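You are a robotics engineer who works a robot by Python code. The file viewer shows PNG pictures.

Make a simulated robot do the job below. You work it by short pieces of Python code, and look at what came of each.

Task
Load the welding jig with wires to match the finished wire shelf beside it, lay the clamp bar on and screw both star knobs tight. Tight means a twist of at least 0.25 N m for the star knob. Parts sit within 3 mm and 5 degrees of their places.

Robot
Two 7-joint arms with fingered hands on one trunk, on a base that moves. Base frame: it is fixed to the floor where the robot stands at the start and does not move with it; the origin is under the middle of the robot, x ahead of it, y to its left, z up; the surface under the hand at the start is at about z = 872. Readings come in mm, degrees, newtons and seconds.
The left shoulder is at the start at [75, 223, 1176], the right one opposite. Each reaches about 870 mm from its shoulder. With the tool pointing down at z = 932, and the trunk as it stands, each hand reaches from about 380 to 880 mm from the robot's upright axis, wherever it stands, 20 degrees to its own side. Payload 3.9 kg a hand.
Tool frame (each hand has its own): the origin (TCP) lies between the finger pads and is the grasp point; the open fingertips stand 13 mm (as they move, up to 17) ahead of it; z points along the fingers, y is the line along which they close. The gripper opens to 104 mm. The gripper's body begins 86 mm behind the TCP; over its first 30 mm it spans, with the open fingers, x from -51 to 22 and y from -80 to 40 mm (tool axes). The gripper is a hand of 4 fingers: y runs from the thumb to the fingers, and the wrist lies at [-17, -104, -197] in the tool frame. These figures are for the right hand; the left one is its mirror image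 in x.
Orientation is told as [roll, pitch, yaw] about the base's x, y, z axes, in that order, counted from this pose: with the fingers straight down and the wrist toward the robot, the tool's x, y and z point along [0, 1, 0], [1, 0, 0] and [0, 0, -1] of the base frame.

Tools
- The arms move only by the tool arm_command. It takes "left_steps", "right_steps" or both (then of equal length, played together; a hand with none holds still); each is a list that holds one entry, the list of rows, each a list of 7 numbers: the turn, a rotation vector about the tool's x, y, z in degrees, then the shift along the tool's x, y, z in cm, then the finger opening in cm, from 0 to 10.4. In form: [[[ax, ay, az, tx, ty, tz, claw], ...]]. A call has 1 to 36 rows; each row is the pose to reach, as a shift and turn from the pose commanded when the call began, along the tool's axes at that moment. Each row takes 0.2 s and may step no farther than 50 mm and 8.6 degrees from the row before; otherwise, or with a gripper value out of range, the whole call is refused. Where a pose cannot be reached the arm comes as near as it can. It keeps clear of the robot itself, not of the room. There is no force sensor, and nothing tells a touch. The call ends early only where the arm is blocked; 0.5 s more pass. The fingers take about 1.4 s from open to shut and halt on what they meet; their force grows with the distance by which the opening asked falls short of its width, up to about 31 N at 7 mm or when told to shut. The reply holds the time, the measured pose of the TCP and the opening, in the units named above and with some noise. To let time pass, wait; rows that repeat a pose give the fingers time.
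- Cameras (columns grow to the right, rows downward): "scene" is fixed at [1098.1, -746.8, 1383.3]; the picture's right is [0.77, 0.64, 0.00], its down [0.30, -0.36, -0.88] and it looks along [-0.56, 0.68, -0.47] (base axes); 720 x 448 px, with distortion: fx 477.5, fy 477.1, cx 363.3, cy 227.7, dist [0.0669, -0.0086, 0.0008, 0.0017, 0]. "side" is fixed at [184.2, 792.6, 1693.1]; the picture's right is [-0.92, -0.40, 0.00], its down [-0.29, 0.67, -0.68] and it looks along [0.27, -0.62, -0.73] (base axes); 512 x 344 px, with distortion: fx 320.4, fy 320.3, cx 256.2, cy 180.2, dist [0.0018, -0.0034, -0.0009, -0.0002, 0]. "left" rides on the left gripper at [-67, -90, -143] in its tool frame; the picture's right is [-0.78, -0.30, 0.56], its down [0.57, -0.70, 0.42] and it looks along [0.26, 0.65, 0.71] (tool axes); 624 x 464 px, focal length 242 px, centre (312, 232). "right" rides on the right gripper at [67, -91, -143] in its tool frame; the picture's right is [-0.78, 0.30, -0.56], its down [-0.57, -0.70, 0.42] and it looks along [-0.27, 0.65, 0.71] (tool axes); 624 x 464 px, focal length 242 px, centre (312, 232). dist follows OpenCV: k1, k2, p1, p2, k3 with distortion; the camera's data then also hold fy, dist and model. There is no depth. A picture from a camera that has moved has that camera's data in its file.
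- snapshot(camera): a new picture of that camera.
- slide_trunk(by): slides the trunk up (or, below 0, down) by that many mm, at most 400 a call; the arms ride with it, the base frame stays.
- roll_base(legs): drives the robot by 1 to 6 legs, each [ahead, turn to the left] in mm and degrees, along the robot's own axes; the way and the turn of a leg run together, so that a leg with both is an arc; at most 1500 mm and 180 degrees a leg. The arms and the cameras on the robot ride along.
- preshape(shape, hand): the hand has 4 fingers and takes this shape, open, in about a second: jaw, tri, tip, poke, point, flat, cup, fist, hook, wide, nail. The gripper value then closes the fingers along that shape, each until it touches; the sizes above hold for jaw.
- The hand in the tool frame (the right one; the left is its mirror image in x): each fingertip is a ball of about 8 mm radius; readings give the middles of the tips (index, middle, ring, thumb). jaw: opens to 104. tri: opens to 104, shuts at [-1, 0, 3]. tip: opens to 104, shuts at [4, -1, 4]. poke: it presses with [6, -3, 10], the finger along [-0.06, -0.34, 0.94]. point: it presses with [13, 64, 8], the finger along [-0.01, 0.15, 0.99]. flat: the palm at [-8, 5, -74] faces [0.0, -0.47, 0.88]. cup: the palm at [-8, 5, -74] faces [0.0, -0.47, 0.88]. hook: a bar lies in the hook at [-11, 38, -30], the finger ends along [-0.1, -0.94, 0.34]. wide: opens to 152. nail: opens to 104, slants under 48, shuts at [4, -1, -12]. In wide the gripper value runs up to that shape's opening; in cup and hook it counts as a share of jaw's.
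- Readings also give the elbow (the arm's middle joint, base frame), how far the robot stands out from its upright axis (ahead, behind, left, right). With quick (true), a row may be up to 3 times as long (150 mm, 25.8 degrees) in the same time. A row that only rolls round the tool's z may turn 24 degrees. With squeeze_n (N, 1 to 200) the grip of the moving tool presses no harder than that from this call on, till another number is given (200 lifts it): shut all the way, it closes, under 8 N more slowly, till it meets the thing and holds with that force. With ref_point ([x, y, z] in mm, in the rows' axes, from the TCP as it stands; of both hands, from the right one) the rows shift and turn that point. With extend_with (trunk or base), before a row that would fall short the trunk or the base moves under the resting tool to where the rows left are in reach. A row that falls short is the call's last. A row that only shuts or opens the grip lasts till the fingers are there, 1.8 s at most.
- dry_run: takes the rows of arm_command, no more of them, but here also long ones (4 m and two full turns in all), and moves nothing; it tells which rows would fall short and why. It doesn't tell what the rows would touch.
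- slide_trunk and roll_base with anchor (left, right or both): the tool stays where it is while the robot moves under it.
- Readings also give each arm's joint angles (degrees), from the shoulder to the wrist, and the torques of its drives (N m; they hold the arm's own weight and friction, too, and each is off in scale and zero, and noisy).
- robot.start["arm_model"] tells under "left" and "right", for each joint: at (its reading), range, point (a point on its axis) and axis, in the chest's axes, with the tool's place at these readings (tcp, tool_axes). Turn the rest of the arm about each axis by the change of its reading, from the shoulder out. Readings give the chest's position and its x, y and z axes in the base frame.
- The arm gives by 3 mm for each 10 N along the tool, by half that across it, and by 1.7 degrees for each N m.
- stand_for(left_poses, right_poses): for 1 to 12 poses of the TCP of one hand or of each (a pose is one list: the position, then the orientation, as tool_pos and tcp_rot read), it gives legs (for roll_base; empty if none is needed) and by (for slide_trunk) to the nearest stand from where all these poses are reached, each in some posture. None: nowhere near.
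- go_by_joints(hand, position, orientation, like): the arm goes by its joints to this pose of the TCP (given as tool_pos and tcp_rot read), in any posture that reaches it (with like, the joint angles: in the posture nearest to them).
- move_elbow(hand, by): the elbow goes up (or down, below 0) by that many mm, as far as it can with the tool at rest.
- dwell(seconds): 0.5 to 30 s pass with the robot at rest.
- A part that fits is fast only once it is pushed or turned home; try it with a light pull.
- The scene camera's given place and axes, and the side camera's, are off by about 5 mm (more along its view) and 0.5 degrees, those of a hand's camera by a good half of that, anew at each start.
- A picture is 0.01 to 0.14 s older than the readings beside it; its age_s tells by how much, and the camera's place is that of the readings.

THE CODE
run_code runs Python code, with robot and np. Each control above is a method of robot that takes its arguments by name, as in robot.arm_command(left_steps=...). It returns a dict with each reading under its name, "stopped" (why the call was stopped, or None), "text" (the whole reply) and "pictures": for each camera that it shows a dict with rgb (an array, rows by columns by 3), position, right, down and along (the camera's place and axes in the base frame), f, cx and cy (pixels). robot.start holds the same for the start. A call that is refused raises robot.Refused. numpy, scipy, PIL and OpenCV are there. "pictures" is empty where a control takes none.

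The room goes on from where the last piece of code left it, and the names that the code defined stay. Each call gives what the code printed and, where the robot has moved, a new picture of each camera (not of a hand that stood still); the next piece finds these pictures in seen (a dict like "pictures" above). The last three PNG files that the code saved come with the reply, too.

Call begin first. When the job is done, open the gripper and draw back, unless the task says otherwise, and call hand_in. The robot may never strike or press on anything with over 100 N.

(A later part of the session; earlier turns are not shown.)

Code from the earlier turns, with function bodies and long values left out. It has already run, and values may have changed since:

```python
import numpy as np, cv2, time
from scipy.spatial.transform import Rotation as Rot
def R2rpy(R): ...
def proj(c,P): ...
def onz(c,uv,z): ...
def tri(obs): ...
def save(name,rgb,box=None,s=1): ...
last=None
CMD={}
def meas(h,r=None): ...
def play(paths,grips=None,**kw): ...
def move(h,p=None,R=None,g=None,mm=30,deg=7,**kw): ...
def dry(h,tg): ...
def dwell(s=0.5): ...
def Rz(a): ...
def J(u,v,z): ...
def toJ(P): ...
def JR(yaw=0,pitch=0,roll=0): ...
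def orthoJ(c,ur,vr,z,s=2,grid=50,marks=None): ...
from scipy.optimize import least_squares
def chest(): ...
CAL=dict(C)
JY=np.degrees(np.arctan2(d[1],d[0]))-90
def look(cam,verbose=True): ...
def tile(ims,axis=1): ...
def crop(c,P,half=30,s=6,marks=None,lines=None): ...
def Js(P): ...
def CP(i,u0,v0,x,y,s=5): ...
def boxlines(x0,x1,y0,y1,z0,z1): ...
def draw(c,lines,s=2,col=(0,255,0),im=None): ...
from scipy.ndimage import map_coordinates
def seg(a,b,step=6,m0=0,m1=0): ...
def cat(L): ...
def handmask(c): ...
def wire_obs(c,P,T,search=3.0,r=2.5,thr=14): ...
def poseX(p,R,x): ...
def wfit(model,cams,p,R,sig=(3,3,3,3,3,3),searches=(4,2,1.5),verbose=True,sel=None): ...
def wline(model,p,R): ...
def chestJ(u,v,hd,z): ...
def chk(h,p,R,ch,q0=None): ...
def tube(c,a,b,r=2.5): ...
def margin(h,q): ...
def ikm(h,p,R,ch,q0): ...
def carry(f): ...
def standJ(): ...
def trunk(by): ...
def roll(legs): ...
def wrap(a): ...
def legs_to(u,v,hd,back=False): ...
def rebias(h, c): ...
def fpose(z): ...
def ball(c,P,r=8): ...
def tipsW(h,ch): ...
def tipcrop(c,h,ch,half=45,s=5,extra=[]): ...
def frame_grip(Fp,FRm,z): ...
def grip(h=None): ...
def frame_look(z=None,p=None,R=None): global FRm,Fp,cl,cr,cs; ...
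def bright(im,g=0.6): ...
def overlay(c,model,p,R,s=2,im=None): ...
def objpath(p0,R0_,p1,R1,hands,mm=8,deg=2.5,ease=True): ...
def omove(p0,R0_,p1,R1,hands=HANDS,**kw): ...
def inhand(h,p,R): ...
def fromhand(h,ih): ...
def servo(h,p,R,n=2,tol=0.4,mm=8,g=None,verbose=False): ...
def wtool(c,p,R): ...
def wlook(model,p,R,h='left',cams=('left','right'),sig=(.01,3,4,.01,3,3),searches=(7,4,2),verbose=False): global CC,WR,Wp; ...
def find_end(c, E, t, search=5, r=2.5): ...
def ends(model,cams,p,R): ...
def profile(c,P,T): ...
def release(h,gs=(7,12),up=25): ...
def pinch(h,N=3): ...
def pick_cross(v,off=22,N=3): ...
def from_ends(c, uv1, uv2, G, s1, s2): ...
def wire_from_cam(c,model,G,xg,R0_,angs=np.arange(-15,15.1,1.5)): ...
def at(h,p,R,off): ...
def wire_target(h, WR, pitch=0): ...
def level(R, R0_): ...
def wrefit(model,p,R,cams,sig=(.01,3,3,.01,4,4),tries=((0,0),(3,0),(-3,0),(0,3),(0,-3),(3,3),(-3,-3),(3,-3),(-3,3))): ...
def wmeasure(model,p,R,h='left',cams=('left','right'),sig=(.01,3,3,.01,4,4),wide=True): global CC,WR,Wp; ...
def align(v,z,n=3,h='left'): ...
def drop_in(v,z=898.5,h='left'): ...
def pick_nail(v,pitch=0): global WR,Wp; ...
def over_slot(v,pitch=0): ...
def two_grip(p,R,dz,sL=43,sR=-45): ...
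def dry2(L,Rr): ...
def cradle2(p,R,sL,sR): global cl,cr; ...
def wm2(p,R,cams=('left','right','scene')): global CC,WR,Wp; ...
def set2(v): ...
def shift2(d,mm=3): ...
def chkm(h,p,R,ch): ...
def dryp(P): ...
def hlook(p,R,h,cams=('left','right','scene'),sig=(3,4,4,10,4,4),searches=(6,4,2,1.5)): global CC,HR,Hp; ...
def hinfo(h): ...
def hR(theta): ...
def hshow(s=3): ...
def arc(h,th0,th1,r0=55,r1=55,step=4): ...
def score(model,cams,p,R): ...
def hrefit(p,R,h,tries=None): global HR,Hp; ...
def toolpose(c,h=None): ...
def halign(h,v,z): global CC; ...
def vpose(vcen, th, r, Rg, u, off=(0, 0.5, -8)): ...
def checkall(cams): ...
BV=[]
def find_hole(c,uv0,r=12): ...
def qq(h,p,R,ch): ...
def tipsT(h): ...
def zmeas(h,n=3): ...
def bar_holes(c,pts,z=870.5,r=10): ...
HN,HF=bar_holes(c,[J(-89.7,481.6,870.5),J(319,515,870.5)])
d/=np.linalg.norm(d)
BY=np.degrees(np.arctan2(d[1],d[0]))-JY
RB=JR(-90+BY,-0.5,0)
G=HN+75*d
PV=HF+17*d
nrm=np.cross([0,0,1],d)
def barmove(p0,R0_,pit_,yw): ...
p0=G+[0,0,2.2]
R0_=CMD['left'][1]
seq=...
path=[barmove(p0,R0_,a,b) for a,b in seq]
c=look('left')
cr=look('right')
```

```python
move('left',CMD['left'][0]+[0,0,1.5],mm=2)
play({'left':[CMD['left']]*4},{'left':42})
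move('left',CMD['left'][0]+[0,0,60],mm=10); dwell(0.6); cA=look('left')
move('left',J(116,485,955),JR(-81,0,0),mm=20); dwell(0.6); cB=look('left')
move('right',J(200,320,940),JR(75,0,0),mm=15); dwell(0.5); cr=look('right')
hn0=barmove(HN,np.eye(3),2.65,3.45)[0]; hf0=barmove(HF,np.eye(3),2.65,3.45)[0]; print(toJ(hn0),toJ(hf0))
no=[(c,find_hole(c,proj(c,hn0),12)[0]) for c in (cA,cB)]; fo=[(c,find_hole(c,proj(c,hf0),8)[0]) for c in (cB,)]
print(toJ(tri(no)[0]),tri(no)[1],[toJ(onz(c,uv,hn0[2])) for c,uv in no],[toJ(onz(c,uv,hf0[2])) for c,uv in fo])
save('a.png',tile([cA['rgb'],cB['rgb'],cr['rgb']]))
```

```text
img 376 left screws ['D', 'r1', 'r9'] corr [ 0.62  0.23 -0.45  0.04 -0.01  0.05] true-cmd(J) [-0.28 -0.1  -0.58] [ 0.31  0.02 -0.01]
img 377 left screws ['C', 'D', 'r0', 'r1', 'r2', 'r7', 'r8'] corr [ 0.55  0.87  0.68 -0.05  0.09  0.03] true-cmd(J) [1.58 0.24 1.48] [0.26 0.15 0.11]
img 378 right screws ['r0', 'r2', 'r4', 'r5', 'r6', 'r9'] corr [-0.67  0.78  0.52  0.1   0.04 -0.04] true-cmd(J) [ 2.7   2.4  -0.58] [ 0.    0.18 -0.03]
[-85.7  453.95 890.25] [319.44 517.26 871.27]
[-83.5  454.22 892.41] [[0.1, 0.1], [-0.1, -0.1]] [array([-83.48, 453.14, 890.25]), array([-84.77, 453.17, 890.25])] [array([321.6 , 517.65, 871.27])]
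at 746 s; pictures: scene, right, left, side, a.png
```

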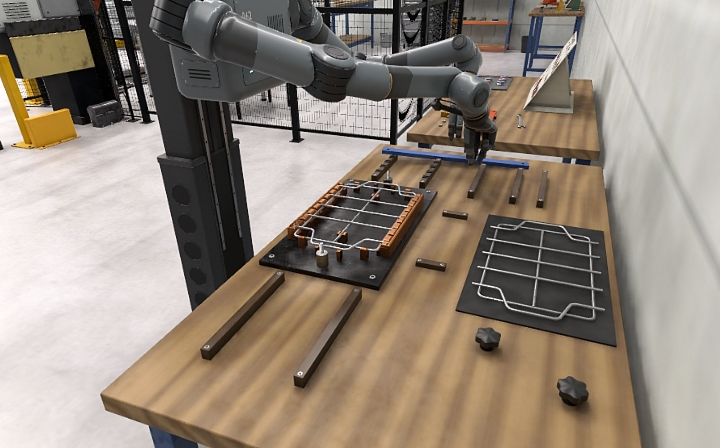

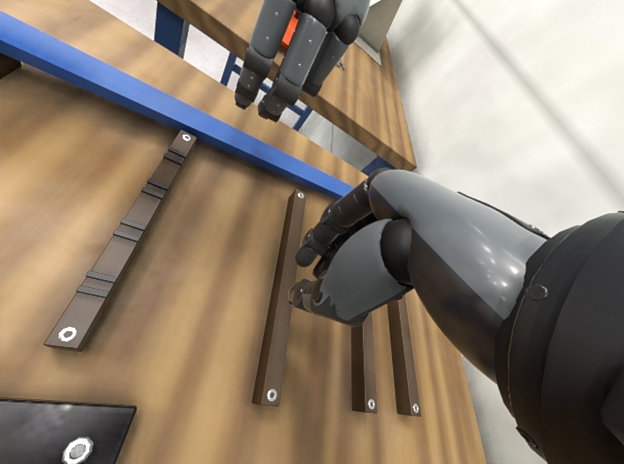

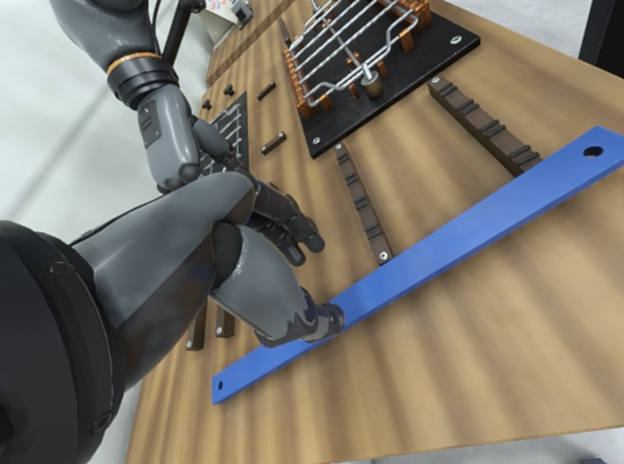

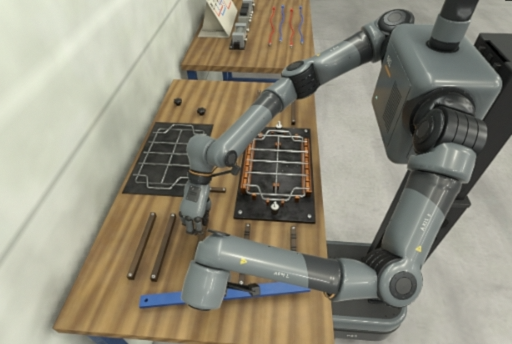

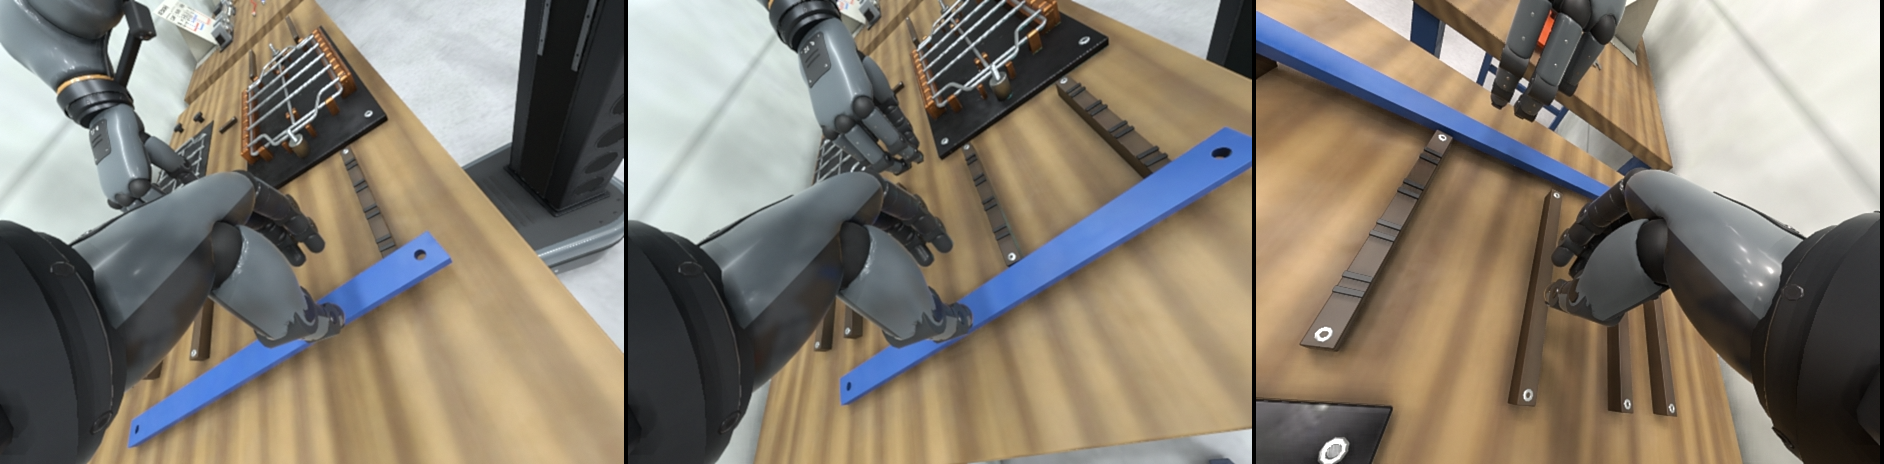

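```python
HN=J(-83.5,454.2,891.9); HF=J(321.3,517.7,870.9)
d=(HF-HN)/np.linalg.norm(HF-HN); nrm=np.cross([0,0,1],d); nrm/=np.linalg.norm(nrm); up=np.cross(d,nrm)
BP=(HN+HF)/2; BR=np.column_stack([d,nrm,up]); print(np.linalg.norm(HF-HN),toJ(BP))
RB=np.column_stack([d,-nrm,-up]); RB=RB@Rot.from_euler('x',0.0,degrees=True).as_matrix(); print(R2rpy(RB))
G=BP-3.5*up-0.5*d
c=look('left',False); rebias('left',c)
c=servo('left',G+22*up,RB,n=2,mm=10,g=42); rebias('left',c)
move('left',G,RB,mm=4); dwell(0.5); c=look('left'); print(BR.T@(c['true'][0]-BP), np.round(last['left_joint torques'],1))
play({'left':[CMD['left']]*5},{'left':0},squeeze_n=200); dwell(0.5); grip(); print(last['left_gripper_width'],last['left_fingertips'])
c0=look('left',False)
move('left',G+[0,0,9],RB,mm=2); dwell(0.5); c1=look('left',False); cr1=look('right',False); print(last['left_gripper_width'],last['left_fingertips'],np.round(last['left_joint torques'],1),meas('left')[0]-CMD['left'][0])
dwell(4); c2=look('left',False); cr2=look('right',False); print(last['left_gripper_width'],last['left_fingertips'],np.round(last['left_joint torques'],1),meas('left')[0]-CMD['left'][0])
for cc in (c0,c1,c2): print(find_hole(cc,proj(c0,HF),8)[0])
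save('a.png',tile([c0['rgb'],c1['rgb'],c2['rgb']]))
save('b.png',tile([crop(cr1,BP,90,3),crop(cr2,BP,90,3)]))
```

```text
410.2880573450804 [118.9  485.95 881.4 ]
[ -2.93   0.   -62.2 ]
servo left err J [-0.04 -0.73 -0.14] rot [-0.25 -0.22 -0.33] screws 6
img 382 left screws ['C', 'r0', 'r1', 'r2', 'r4'] corr [-0.63  0.32 -0.54  0.01  0.1   0.02] true-cmd(J) [-0.08  0.79 -0.45] [0.12 0.01 0.16]
[-0.43  0.79 -3.95] [17.4 10.4  5.7  4.9  0.   0.1 -0.1]
left w 20.3 [[-8.6, 18.8, 4.0], [10.6, 19.1, 4.0], [0.1, -20.9, 2.3]]
right w 10.1 [[7.4, 14.7, 4.1], [-10.4, 13.5, 4.5], [0.1, -14.7, 2.5]]
20.3 [[-8.6, 18.8, 4.0], [10.6, 19.1, 4.0], [29.7, -4.8, -62.7], [0.1, -20.9, 2.3]]
19.9 [[-8.2, 18.8, 5.1], [10.6, 19.1, 4.0], [29.5, -4.2, -63.6], [-0.5, -20.6, 3.3]] [19.9 11.4  6.6  5.8  0.3  0.  -0. ] [-1.31 -1.19  0.27]
19.6 [[-8.2, 18.8, 5.1], [10.6, 19.1, 4.0], [29.5, -4.2, -63.6], [-0.7, -21.9, 2.9]] [19.7 11.4  6.6  5.9  0.2  0.1 -0. ] [-1.31 -1.19  0.37]
[142.73 389.07]
[139.65 391.62]
[143.29 388.87]
at 761 s; pictures: scene, left, side, a.png, b.png
```

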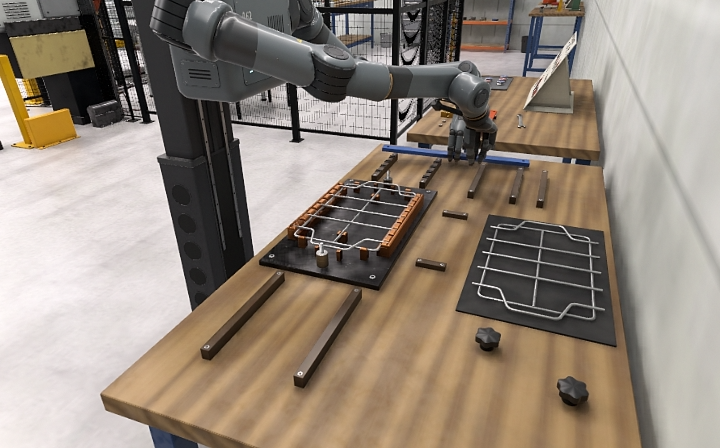

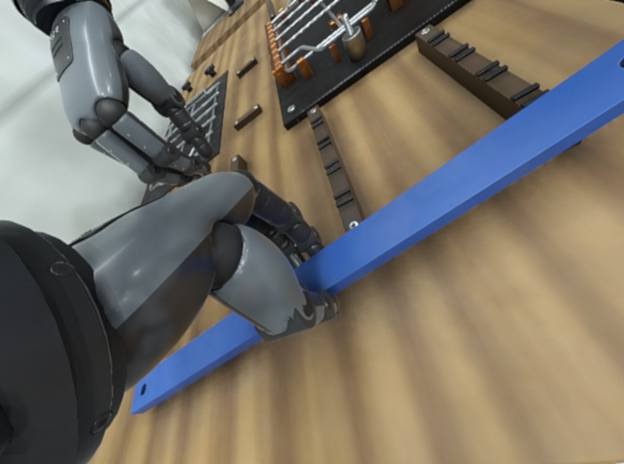

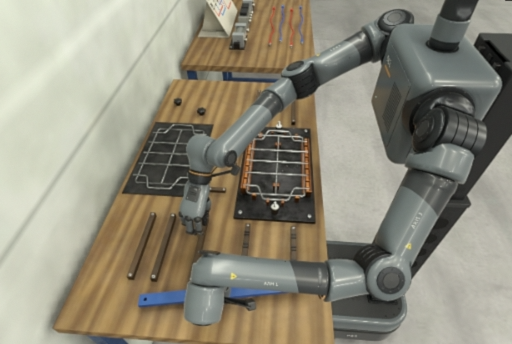

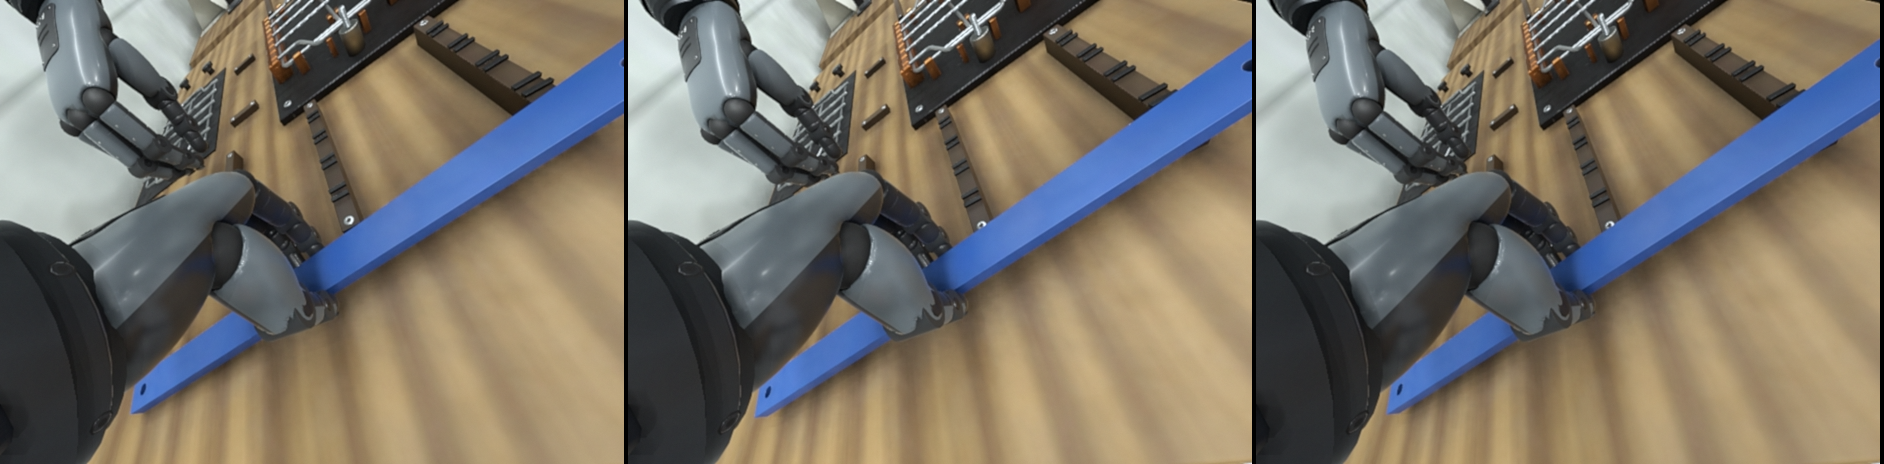

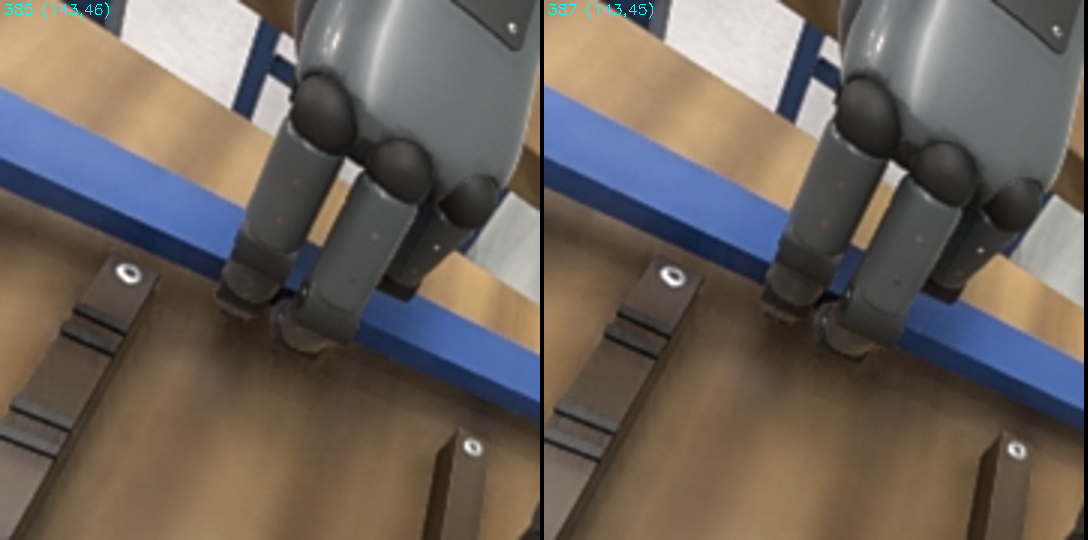

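```python
uvf=np.array([143.,389.])
for i in range(10):
    dwell(0.5); cc=look('left',False); print(last['clock'],find_hole(cc,uvf,8)[0],last['left_gripper_width'])
dwell(10); cc=look('left',False); print(last['clock'],find_hole(cc,uvf,8)[0],last['left_gripper_width'])
def blue(c):
    im=c['rgb'].astype(float); return np.clip((im[...,2]-im[...,0]-10)/50,0,1)
d_=np.dstack([blue(c0),blue(cc),blue(cc)]); save('a.png',cv2.resize((255*d_).astype(np.uint8),None,fx=2,fy=2))
```

```text
761.4 [143.43 388.95] 19.6
761.9 [143.42 389.13] 19.6
762.5 [143.39 389.09] 19.6
763.0 [143.38 389.06] 19.6
763.5 [143.43 388.95] 19.6
764.0 [143.43 388.96] 19.6
764.5 [143.43 388.94] 19.6
765.0 [139.24 393.44] 20.1
765.5 [137.89 393.7 ] 20.1
766.0 [137.87 393.69] 20.1
776.0 [138.77 383.87] 19.2
at 776 s; pictures: scene, side, a.png
```

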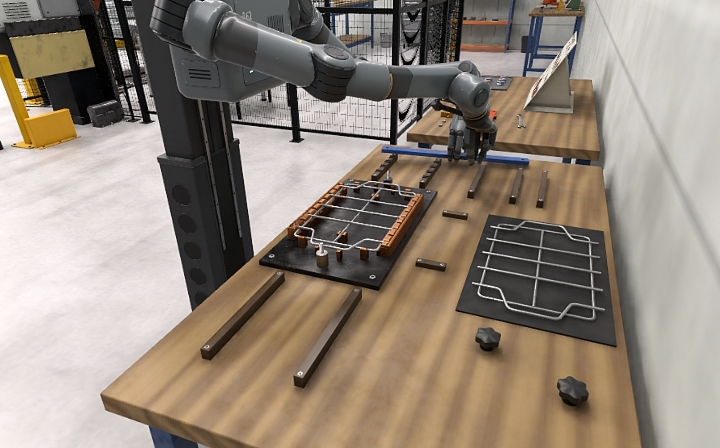

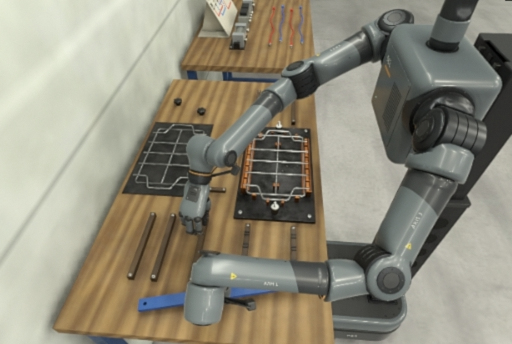

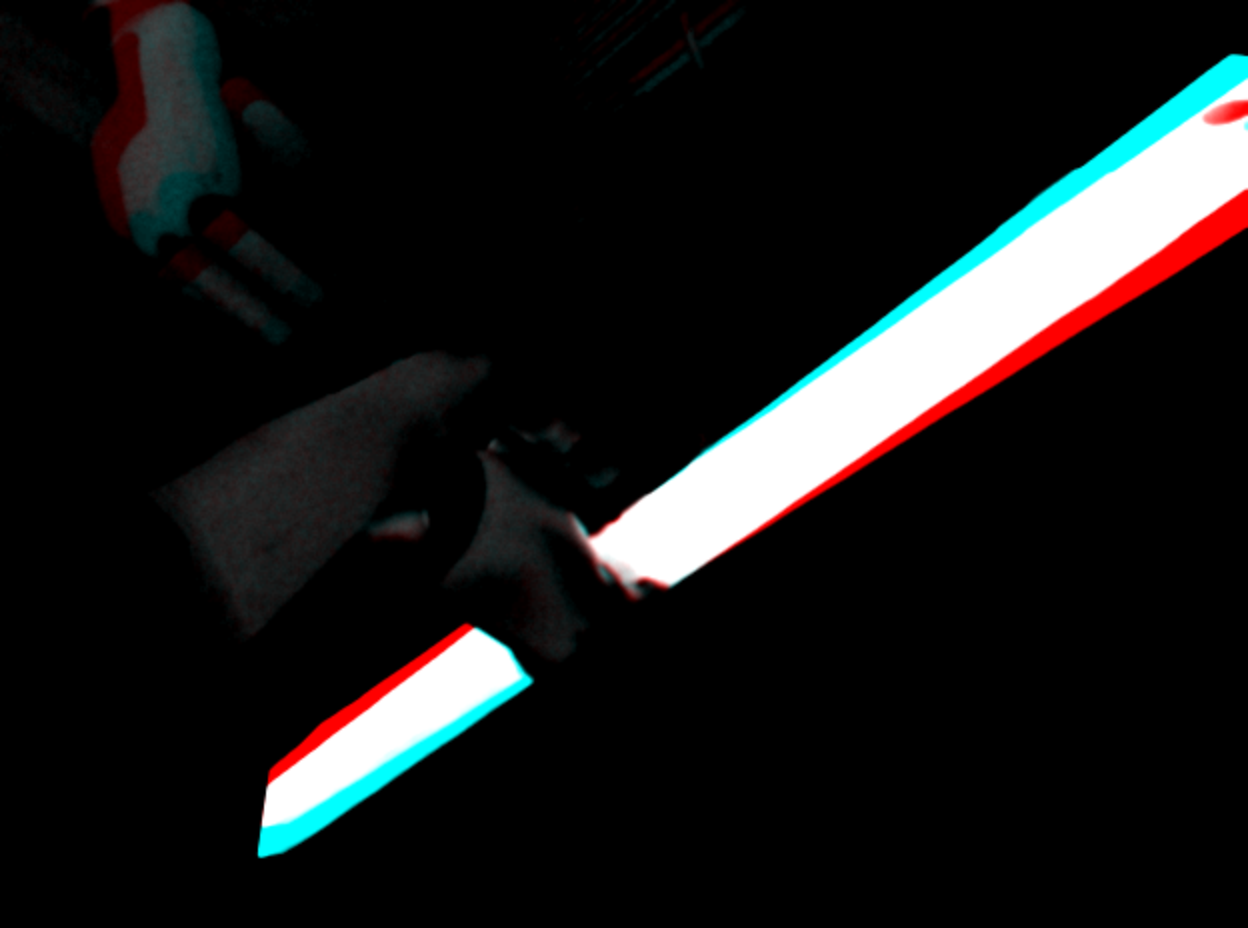

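```python
move('left',G+[0,0,0.5],RB,mm=2); dwell(0.5); print(np.round(last['left_joint torques'],1),meas('left')[0]-CMD['left'][0])
play({'left':[CMD['left']]*4},{'left':42})
move('left',G+[0,0,70],RB,mm=10); dwell(0.6); cB=look('left')
hn,hf=[onz(cB,find_hole(cB,proj(cB,P),r)[0],P[2]) for P,r in ((HN,22),(HF,10))]; print(toJ(hn),toJ(hf),np.linalg.norm(hn-hf))
save('a.png',orthoJ(cB,(-120,360),(400,560),881,2.5,20))
```

```text
[19.3 11.3  6.6  5.7  0.2  0.1 -0. ] [-0.11 -1.89  0.07]
img 399 left screws ['C', 'D', 'r0', 'r1', 'r2', 'r7', 's0', 's1'] corr [ 0.   -0.31 -0.39  0.01  0.15  0.06] true-cmd(J) [-0.33 -1.11 -0.91] [0.14 0.06 0.2 ]
[-83.38 450.29 891.9 ] [321.59 521.94 870.9 ] 411.79557631299775
at 782 s; pictures: scene, left, side, a.png
```

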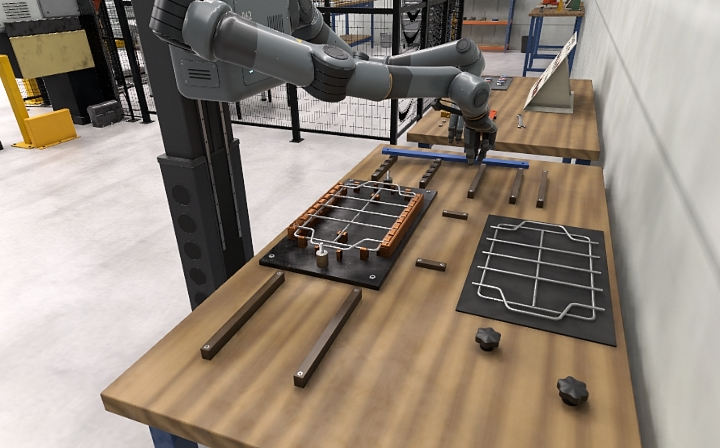

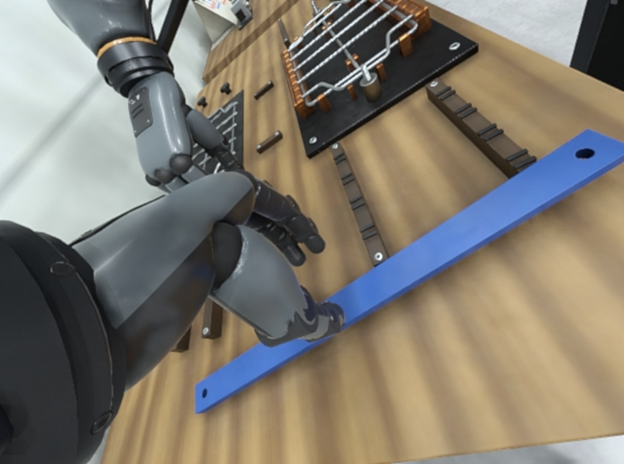

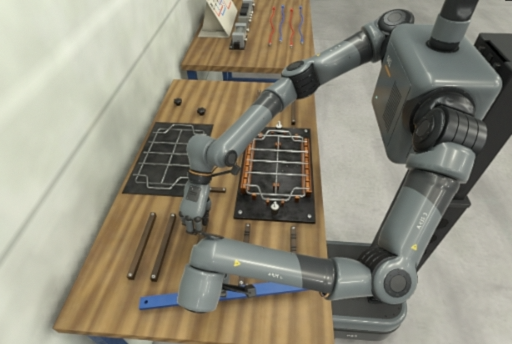

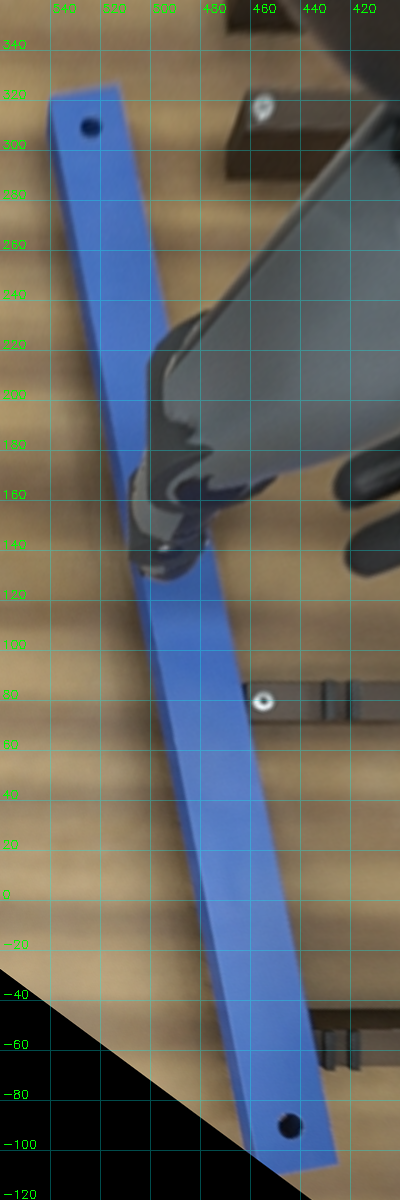

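```python
HN=J(-82.8,450.3,891.9); HF=J(321.0,521.9,870.9)
def barframe(HN,HF):
    d=(HF-HN)/np.linalg.norm(HF-HN); nrm=np.cross([0,0,1],d); nrm/=np.linalg.norm(nrm); up=np.cross(d,nrm)
    return (HN+HF)/2,np.column_stack([d,nrm,up])
BP,BR=barframe(HN,HF); d,nrm,up=BR.T
RB=np.column_stack([d,-nrm,-up])@Rot.from_euler('x',0.0,degrees=True).as_matrix()
G=BP-2.7*up-0.5*d
rebias('left',cB)
c=servo('left',G+22*up,RB,n=2,mm=10,g=40); rebias('left',c)
move('left',G,RB,mm=4); dwell(0.5); c=look('left'); print(BR.T@(c['true'][0]-BP), np.round(last['left_joint torques'],1))
play({'left':[CMD['left']]*6},{'left':0},squeeze_n=14); dwell(0.8); print(last['left_gripper_width'],last['left_fingertips'])
c0=look('left',False); uvf=find_hole(c0,proj(c0,HF),8)[0]; print(uvf,proj(c0,HF))
move('left',G+[0,0,10],RB,mm=2)
for i in range(10):
    dwell(0.5 if i<4 else 3); cc=look('left',False); uvf=find_hole(cc,uvf,10)[0]; print(last['clock'],uvf,last['left_gripper_width'])
print(last['left_fingertips'],np.round(last['left_joint torques'],1))
d_=np.dstack([blue(c0),blue(cc),blue(cc)]); save('a.png',tile([(255*d_).astype(np.uint8),cc['rgb']]))
cr=look('right',False); save('b.png',crop(cr,BP,90,4))
```

```text
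servo left err J [-0.61  0.3  -0.56] rot [0.02 0.13 0.02] screws 6
img 402 left screws ['C', 'r0', 'r1', 'r2', 'r4'] corr [-0.17  0.43  0.05 -0.1  -0.01 -0.05] true-cmd(J) [ 0.4  -0.    0.89] [-0.37 -0.05  0.07]
[-0.15 -0.07 -1.79] [16.6 11.   5.8  5.2  0.   0.1 -0. ]
22.2 [[-8.3, 18.1, 4.4], [11.1, 19.2, 4.8], [29.4, -4.8, -63.9], [1.5, -23.1, 3.0]]
[144.69 389.93] [145.86 388.9 ]
792.9 [148.   393.55] 21.0
793.4 [146.02 392.61] 20.9
793.9 [145.52 392.58] 20.9
794.4 [145.83 391.41] 21.0
797.4 [147.73 389.43] 21.1
800.4 [147.68 389.39] 21.1
803.4 [147.67 389.41] 21.1
806.4 [147.68 389.39] 21.1
809.4 [148.38 387.33] 21.4
812.4 [146.7  388.72] 21.2
[[-8.3, 18.1, 4.4], [11.1, 19.2, 4.8], [30.4, -3.9, -63.6], [0.8, -23.3, 3.5]] [19.7 11.6  6.7  5.9  0.3  0.1  0. ]
at 812 s; pictures: scene, left, side, a.png, b.png
```

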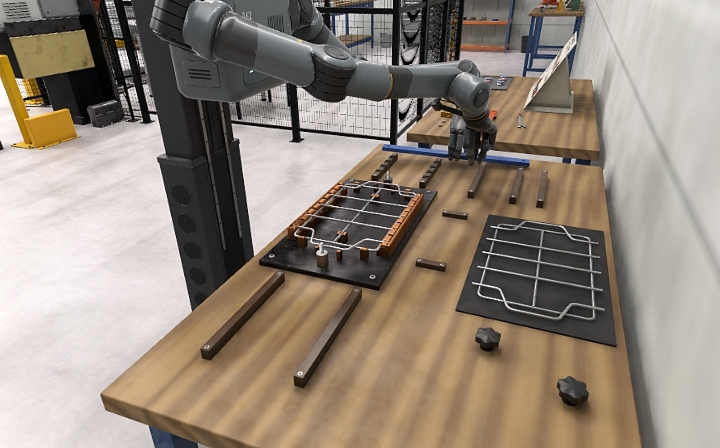

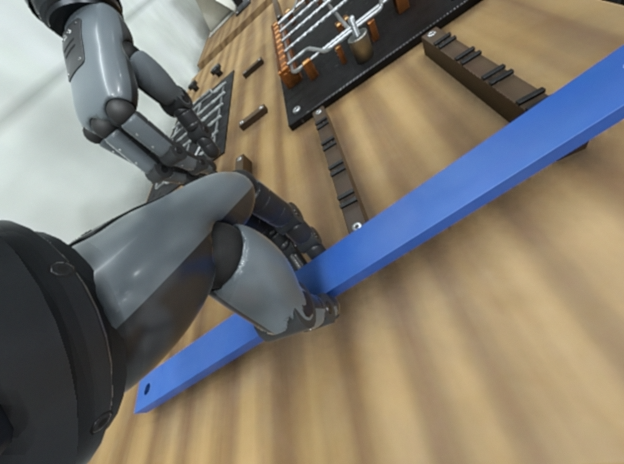

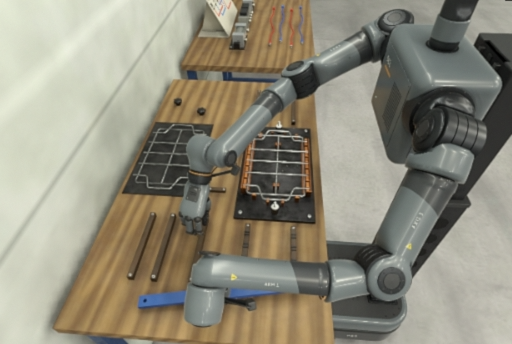

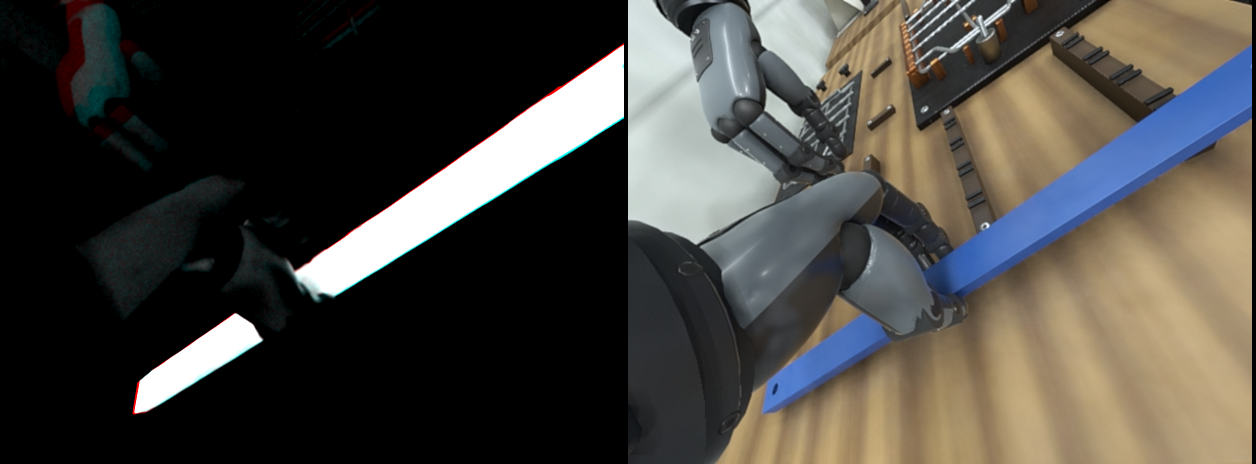

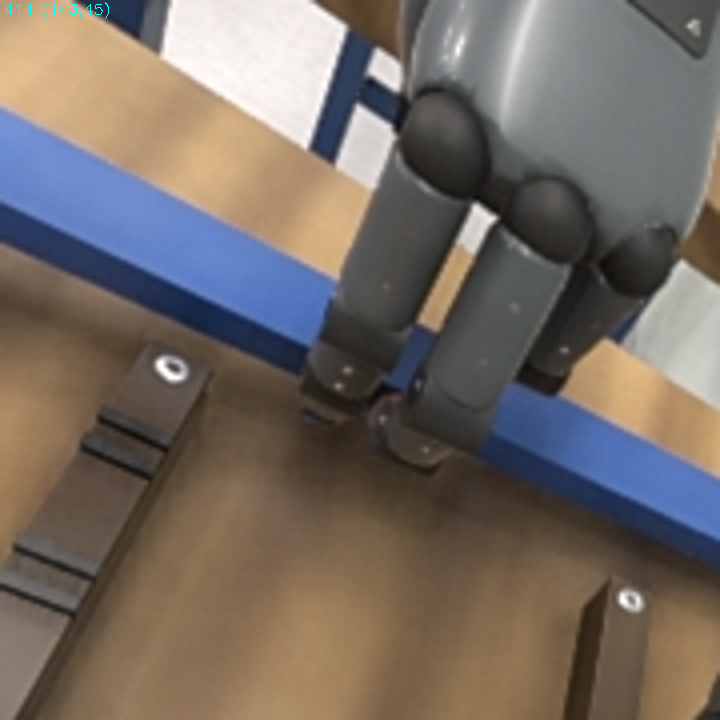

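```python
BD=dict(L=222.0,W=15.0,T=10.0,H=205.0)
def bar_edges(cpos,p,R):
    L,W,T=BD['L'],BD['W'],BD['T']; q=R.T@(cpos-p)
    vis={('x',1):q[0]>L,('x',-1):q[0]<-L,('y',1):q[1]>W,('y',-1):q[1]<-W,('z',1):q[2]>0,('z',-1):q[2]<-T}
    zz={1:0,-1:-T}; out=[]
    for sy in (1,-1):
        for sz in (1,-1):
            if vis[('y',sy)]!=vis[('z',sz)]:
                for x in np.arange(-L+4,L-3,6): out.append(([x,sy*W,zz[sz]],[1,0,0],[x,0,-T/2]))
    for sx in (1,-1):
        for sz in (1,-1):
            if vis[('x',sx)]!=vis[('z',sz)]:
                for y in np.arange(-10,11,4): out.append(([sx*L,y,zz[sz]],[0,1,0],[sx*(L-30),y,-T/2]))
    return [np.array(a,float) for a in zip(*out)]
def bar_obs(c,p,R,search):
    A,Tn,In=bar_edges(c['position'],p,R); im=c['rgb'].astype(float); bl=im[...,2]-im[...,0]; Hh,Ww=bl.shape
    uv=proj(c,p+A@R.T); t=proj(c,p+(A+Tn)@R.T)-uv; t/=np.linalg.norm(t,axis=1)[:,None]; n=np.c_[-t[:,1],t[:,0]]
    sg=np.sign(((uv-proj(c,p+In@R.T))*n).sum(1)); n*=sg[:,None]
    s=np.arange(-search-2.5,search+2.51,0.25); res=[]
    for a,u_,n_,t_ in zip(A,uv,n,t):
        if (R@a+p-c['position'])@c['along']<30: continue
        pts=u_+s[:,None]*n_
        if pts.min()<1 or pts[:,0].max()>Ww-2 or pts[:,1].max()>Hh-2: continue
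        pr=np.mean([map_coordinates(bl,(pts+k*t_)[:,::-1].T,order=1) for k in (-1,0,1)],0)
        best=None
        for i in range(10,len(s)-10):
            hi,lo=pr[i-8],pr[i+8]
            if hi>25 and lo<18 and hi-lo>28 and (pr[i]-(hi+lo)/2)*(pr[i+1]-(hi+lo)/2)<=0:
                f=(pr[i]-(hi+lo)/2)/(pr[i]-pr[i+1]+1e-9); o=s[i]+0.25*f
                if best is None or abs(o)<abs(best): best=o
        if best is not None: res.append((a,u_+best*n_,n_))
    return res
def hole_obs(c,p,R,sx,search):
    P=p+R@np.array([sx*BD['H'],0,0]); 
    if (P-c['position'])@c['along']<30: return None
    th=np.linspace(0,2*np.pi,24,endpoint=False); ring=lambda r:proj(c,P+r*(np.outer(np.cos(th),R[:,0])+np.outer(np.sin(th),R[:,1])))
    im=c['rgb'].astype(float); Hh,Ww=im.shape[:2]; rg=ring(10)
    if rg.min()<1 or rg[:,0].max()>Ww-2 or rg[:,1].max()>Hh-2: return None
    samp=lambda pts:np.stack([map_coordinates(im[...,k],pts[:,::-1].T,order=1) for k in range(3)],1)
    col=np.median(samp(rg),0)
    if col[2]-col[0]<50 or (np.linalg.norm(samp(rg)-col,axis=1)<45).mean()<0.85: return None
    if np.linalg.norm(ring(4.5)-proj(c,P),axis=1).min()<1.3: return None
    gx,gy=np.meshgrid(np.arange(-9,9.01,0.5),np.arange(-9,9.01,0.5)); m=np.hypot(gx,gy)<9; gx,gy=gx[m],gy[m]
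    dd=np.linalg.norm(samp(proj(c,P+np.outer(gx,R[:,0])+np.outer(gy,R[:,1])))-col,axis=1); top=np.percentile(dd,90)
    w=np.clip((dd/top-0.25)/0.5,0,1); area=w.sum()*0.25
    if not 45<area<90: return None
    return np.array([sx*BD['H'],0,0.]),proj(c,P+R[:,0]*(w@gx)/w.sum()+R[:,1]*(w@gy)/w.sum())
def bfit(cams,p,R,searches=(6,3,1.5),sig=(4,4,4,4,2,2),verbose=True):
    p0,R0_=p.copy(),R.copy(); x=np.zeros(6)
    pose=lambda x:(p0+R0_@x[:3],R0_@Rot.from_rotvec(np.radians(x[3:])).as_matrix())
    for s in searches:
        p,R=pose(x); OB=[(c,bar_obs(c,p,R,s if c['f']<300 else s*0.7),[o for o in (hole_obs(c,p,R,k,s) for k in (-1,1)) if o is not None]) for c in cams]
        def parts(x):
            p,R=pose(x); out=[]
            for c,ob,ho in OB:
                e=np.zeros(0)
                if ob:
                    A,U,N=[np.array(a) for a in zip(*ob)]; e=((proj(c,p+A@R.T)-U)*N).sum(1)
                out.append((e,np.concatenate([proj(c,p+R@a)-u for a,u in ho]+[np.zeros(0)])))
            return out
        def f(x): return np.concatenate([np.r_[e/1.2,h/0.35] for e,h in parts(x)]+[x/np.array(sig)])
        r=least_squares(f,x,loss='soft_l1',f_scale=0.6); x=r.x
    p,R=pose(x)
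    if verbose:
        E=toJ(np.array([p-205*R[:,0],p+205*R[:,0]]))
        print('bar holes',E[0],E[1],'roll %.1f'%np.degrees(np.arcsin(R[2,1])),[(len(e),round(float(np.median(e)),2) if len(e) else None,round(float(np.median(np.abs(e))),2) if len(e) else None,np.round(h,1).tolist()) for e,h in parts(x)])
    return p,R
def bover(c,p,R,s=2):
    im=cv2.resize(c['rgb'],None,fx=s,fy=s,interpolation=cv2.INTER_CUBIC); A,_,_=bar_edges(c['position'],p,R)
    th=np.linspace(0,2*np.pi,12,endpoint=False); A=np.vstack([A]+[np.c_[k*205+4.5*np.cos(th),4.5*np.sin(th),0*th] for k in (-1,1)])
    P=p+A@R.T; P=P[(P-c['position'])@c['along']>30]
    for q in proj(c,P): cv2.circle(im,(int(round((q[0]+.5)*s-.5)),int(round((q[1]+.5)*s-.5))),1,(255,0,0),-1)
    return im
pb,Rb=barframe(J(-89.7,481.6,870.5),J(319,515,870.5))
pb,Rb=bfit(BV,pb,Rb)
pb,Rb=bfit(BV[1:2],pb,Rb)
CC={k:look(k,False) for k in ('left','right','scene','side')}
Bp,Br=bfit(list(CC.values()),BP+[0,0,9],BR)
Bp,Br=bfit([CC['left'],CC['right']],Bp,Br)
tp,tR=CC['left']['true']; print('in tool',tR.T@(Bp-tp),tR.T@Br)
save('a.png',bover(CC['left'],Bp,Br)); save('b.png',bover(CC['right'],Bp,Br))
```

```text
bar holes [-89.35 481.8  870.83] [319.35 514.39 870.62] roll -2.5 [(75, -0.04, 0.13, [0.2, -0.4]), (153, 0.12, 0.14, [0.0, 0.3, -0.0, -0.1]), (146, 0.16, 0.18, [-0.2, 0.3])]
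bar holes [-88.85 482.14 871.43] [319.88 514.31 870.13] roll -3.6 [(153, 0.1, 0.12, [0.0, 0.5, 0.0, -0.1])]
bar holes [-81.03 454.54 901.17] [322.71 522.16 878.31] roll 0.6 [(123, -0.51, 0.59, [0.4, 0.1]), (99, -0.35, 0.35, []), (117, -0.07, 0.09, []), (66, -0.11, 0.25, [-0.2, 0.4])]
bar holes [-79.87 454.76 901.22] [323.85 522.33 877.93] roll 0.5 [(123, -0.48, 0.48, [0.1, 0.5]), (100, -0.34, 0.34, [])]
in tool [ 3.07 -1.05 -0.91] [[ 1.    0.01  0.  ]
 [ 0.01 -1.    0.02]
 [ 0.01 -0.02 -1.  ]]
at 812 s; pictures: a.png, b.png
```

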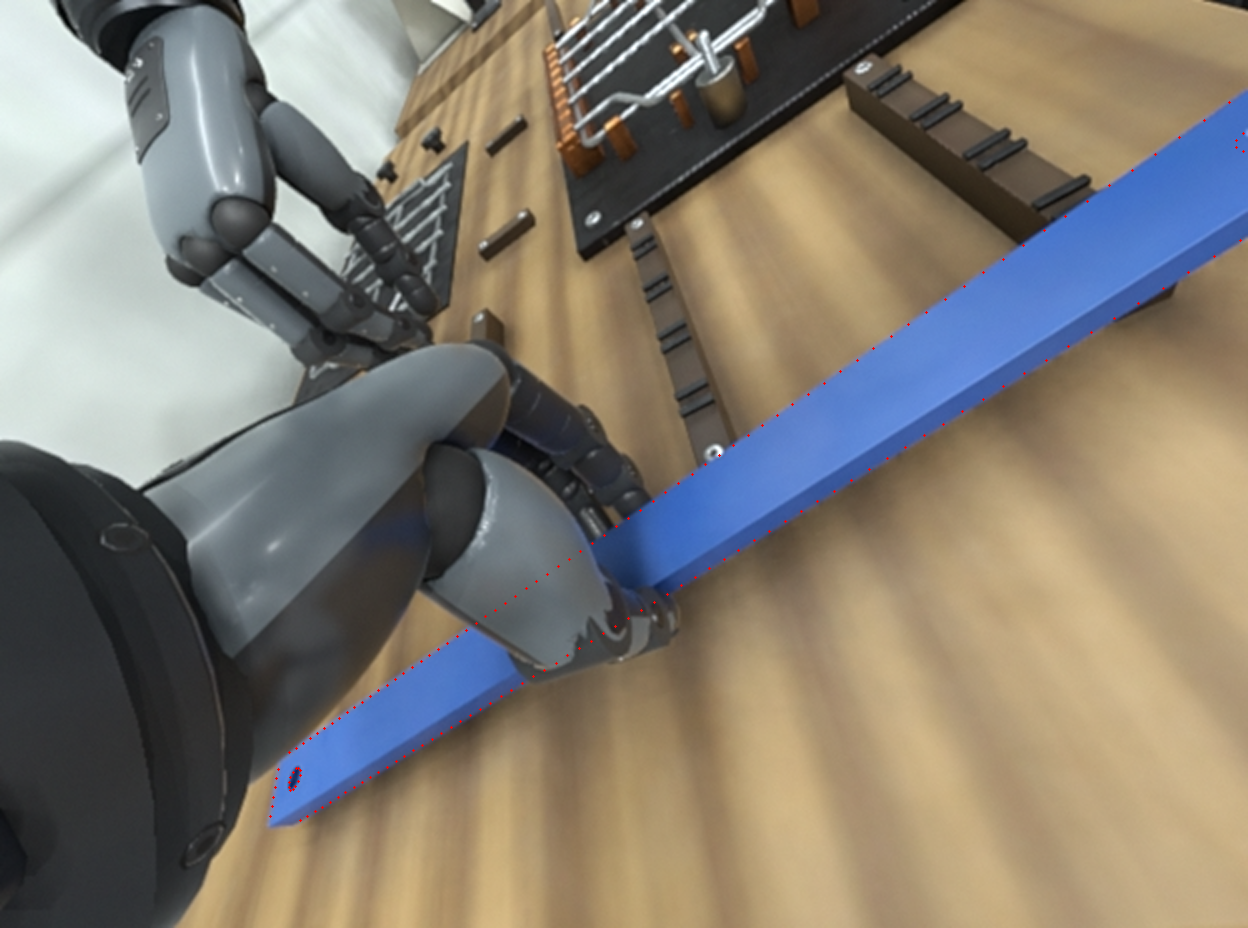

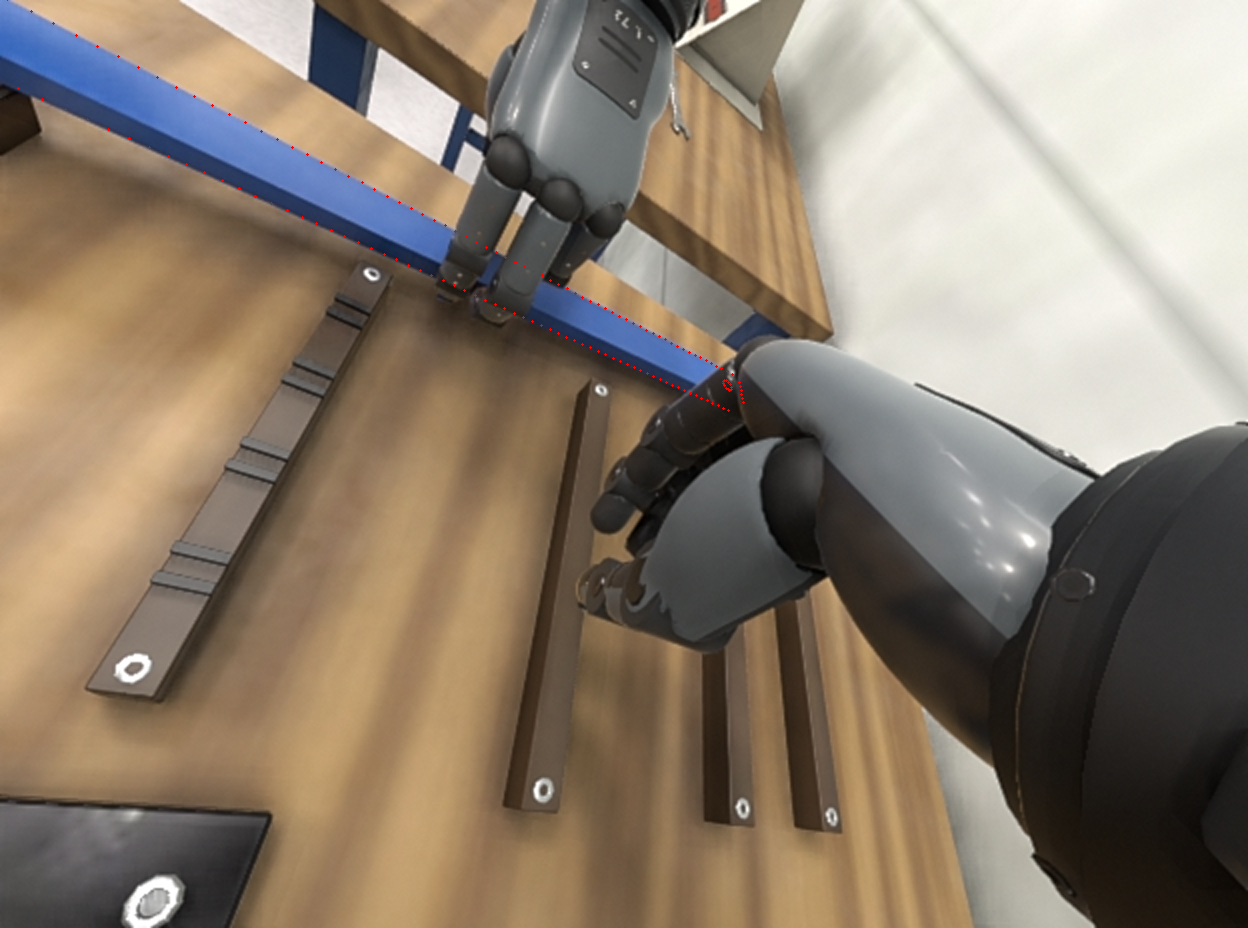

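```python
Bp,Br=bfit([CC['left'],CC['right'],CC['side'],CC['scene']],Bp,Br,sig=(4,4,4,30,2,2))
Bp,Br=bfit([CC['left'],CC['right']],Bp,Br,sig=(4,4,4,30,2,2))
tp,tR=CC['left']['true']; print('in tool',tR.T@(Bp-tp),tR.T@Br)
for cc in (c0,):
    p_,R_=bfit([cc],BP,BR,sig=(4,4,1,30,2,1)); tp,tR=cc['true']; print('in tool',tR.T@(p_-tp),tR.T@R_)
ch=chest()
for t in [(J(150,-130,1000),JR(75,0,0)),(J(120,-200,960),JR(90,0,0)),(J(130,-230,960),JR(100,0,0))]: print(qq('right',*t,ch))
```

```text
bar holes [-80.97 454.55 901.17] [322.77 522.16 878.3 ] roll 0.6 [(123, -0.51, 0.59, [0.4, 0.1]), (99, -0.34, 0.34, []), (66, -0.11, 0.25, [-0.2, 0.4]), (117, -0.07, 0.09, [])]
bar holes [-79.87 454.76 901.22] [323.86 522.33 877.92] roll 0.6 [(123, -0.48, 0.48, [0.1, 0.5]), (100, -0.34, 0.34, [])]
in tool [ 3.08 -1.05 -0.91] [[ 1.    0.01  0.  ]
 [ 0.01 -1.    0.02]
 [ 0.01 -0.02 -1.  ]]
bar holes [-83.56 453.81 894.07] [319.93 523.26 872.19] roll -1.7 [(122, -0.08, 0.1, [0.1, 0.5])]
in tool [-0.38 -2.38 -3.53] [[ 1.    0.01  0.  ]
 [ 0.01 -1.   -0.02]
 [ 0.    0.02 -1.  ]]
r m20 q[ 23.  46. -13. 104.  80. -85. -44.] elb[-195. -317. 1119.]
r m20 q[ 19.  49.  -9.  96.  88. -92. -68.] elb[-213. -331. 1123.]
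r m20 q[ 27.  54. -16.  86.  95. -95. -81.] elb[-188. -340. 1155.]
at 812 s; pictures: none, as the robot has not moved
```

```python
for cc_ in (CC['left'],CAL[404],CAL[408],CAL[410],CAL[413]):
    tp,tR=cc_['true']; p_,R_=bfit([cc_],tp+tR@np.array([0,-2,-3.]),tR@np.diag([1.,-1,-1]),sig=(4,4,4,30,2,2));  print(cc_['id'] if 'id' in cc_ else '', 'in tool',tR.T@(p_-tp),Rot.from_matrix(tR.T@R_@np.diag([1.,-1,-1])).as_rotvec(degrees=True))
c=CC['right']; print(c['nob'],toJ(c['true'][0]),toJ(CMD['right'][0]))
p_,R_=bfit([CC['left']],Bp,Br,sig=(4,4,4,30,2,2))
save('a.png',bover(CC['right'],p_,R_,3)[:800,:1400])
```

```text
bar holes [-86.17 456.07 905.4 ] [317.59 523.18 881.45] roll 1.0 [(119, -0.01, 0.09, [0.1, 0.3])]
415 in tool [-3.11 -3.19 -4.46] [ 1.5  -0.38  0.67]
bar holes [-86.81 450.91 906.67] [315.22 527.06 880.78] roll 0.7 [(121, -0.02, 0.09, [0.1, 0.3])]
404 in tool [-4.26 -3.23 -4.42] [ 1.05 -0.68 -0.54]
bar holes [-86.48 454.22 906.09] [316.84 523.47 880.97] roll 0.9 [(119, -0.02, 0.08, [0.1, 0.3])]
408 in tool [-3.35 -2.97 -4.28] [ 1.27 -0.58  0.44]
bar holes [-86.33 454.31 906.04] [317.01 523.5  880.94] roll 0.8 [(118, -0.01, 0.05, [0.1, 0.3])]
410 in tool [-3.21 -2.95 -4.24] [ 1.22 -0.57  0.44]
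bar holes [-86.12 456.11 905.43] [317.64 523.19 881.41] roll 1.0 [(119, -0.01, 0.1, [0.1, 0.3])]
413 in tool [-3.05 -3.21 -4.46] [ 1.47 -0.38  0.67]
6 [203.18 322.49 939.1 ] [200. 320. 940.]
bar holes [-85.2  456.12 905.02] [318.57 523.1  880.89] roll 0.4 [(121, -0.02, 0.11, [0.1, 0.4])]
at 812 s; pictures: a.png
```

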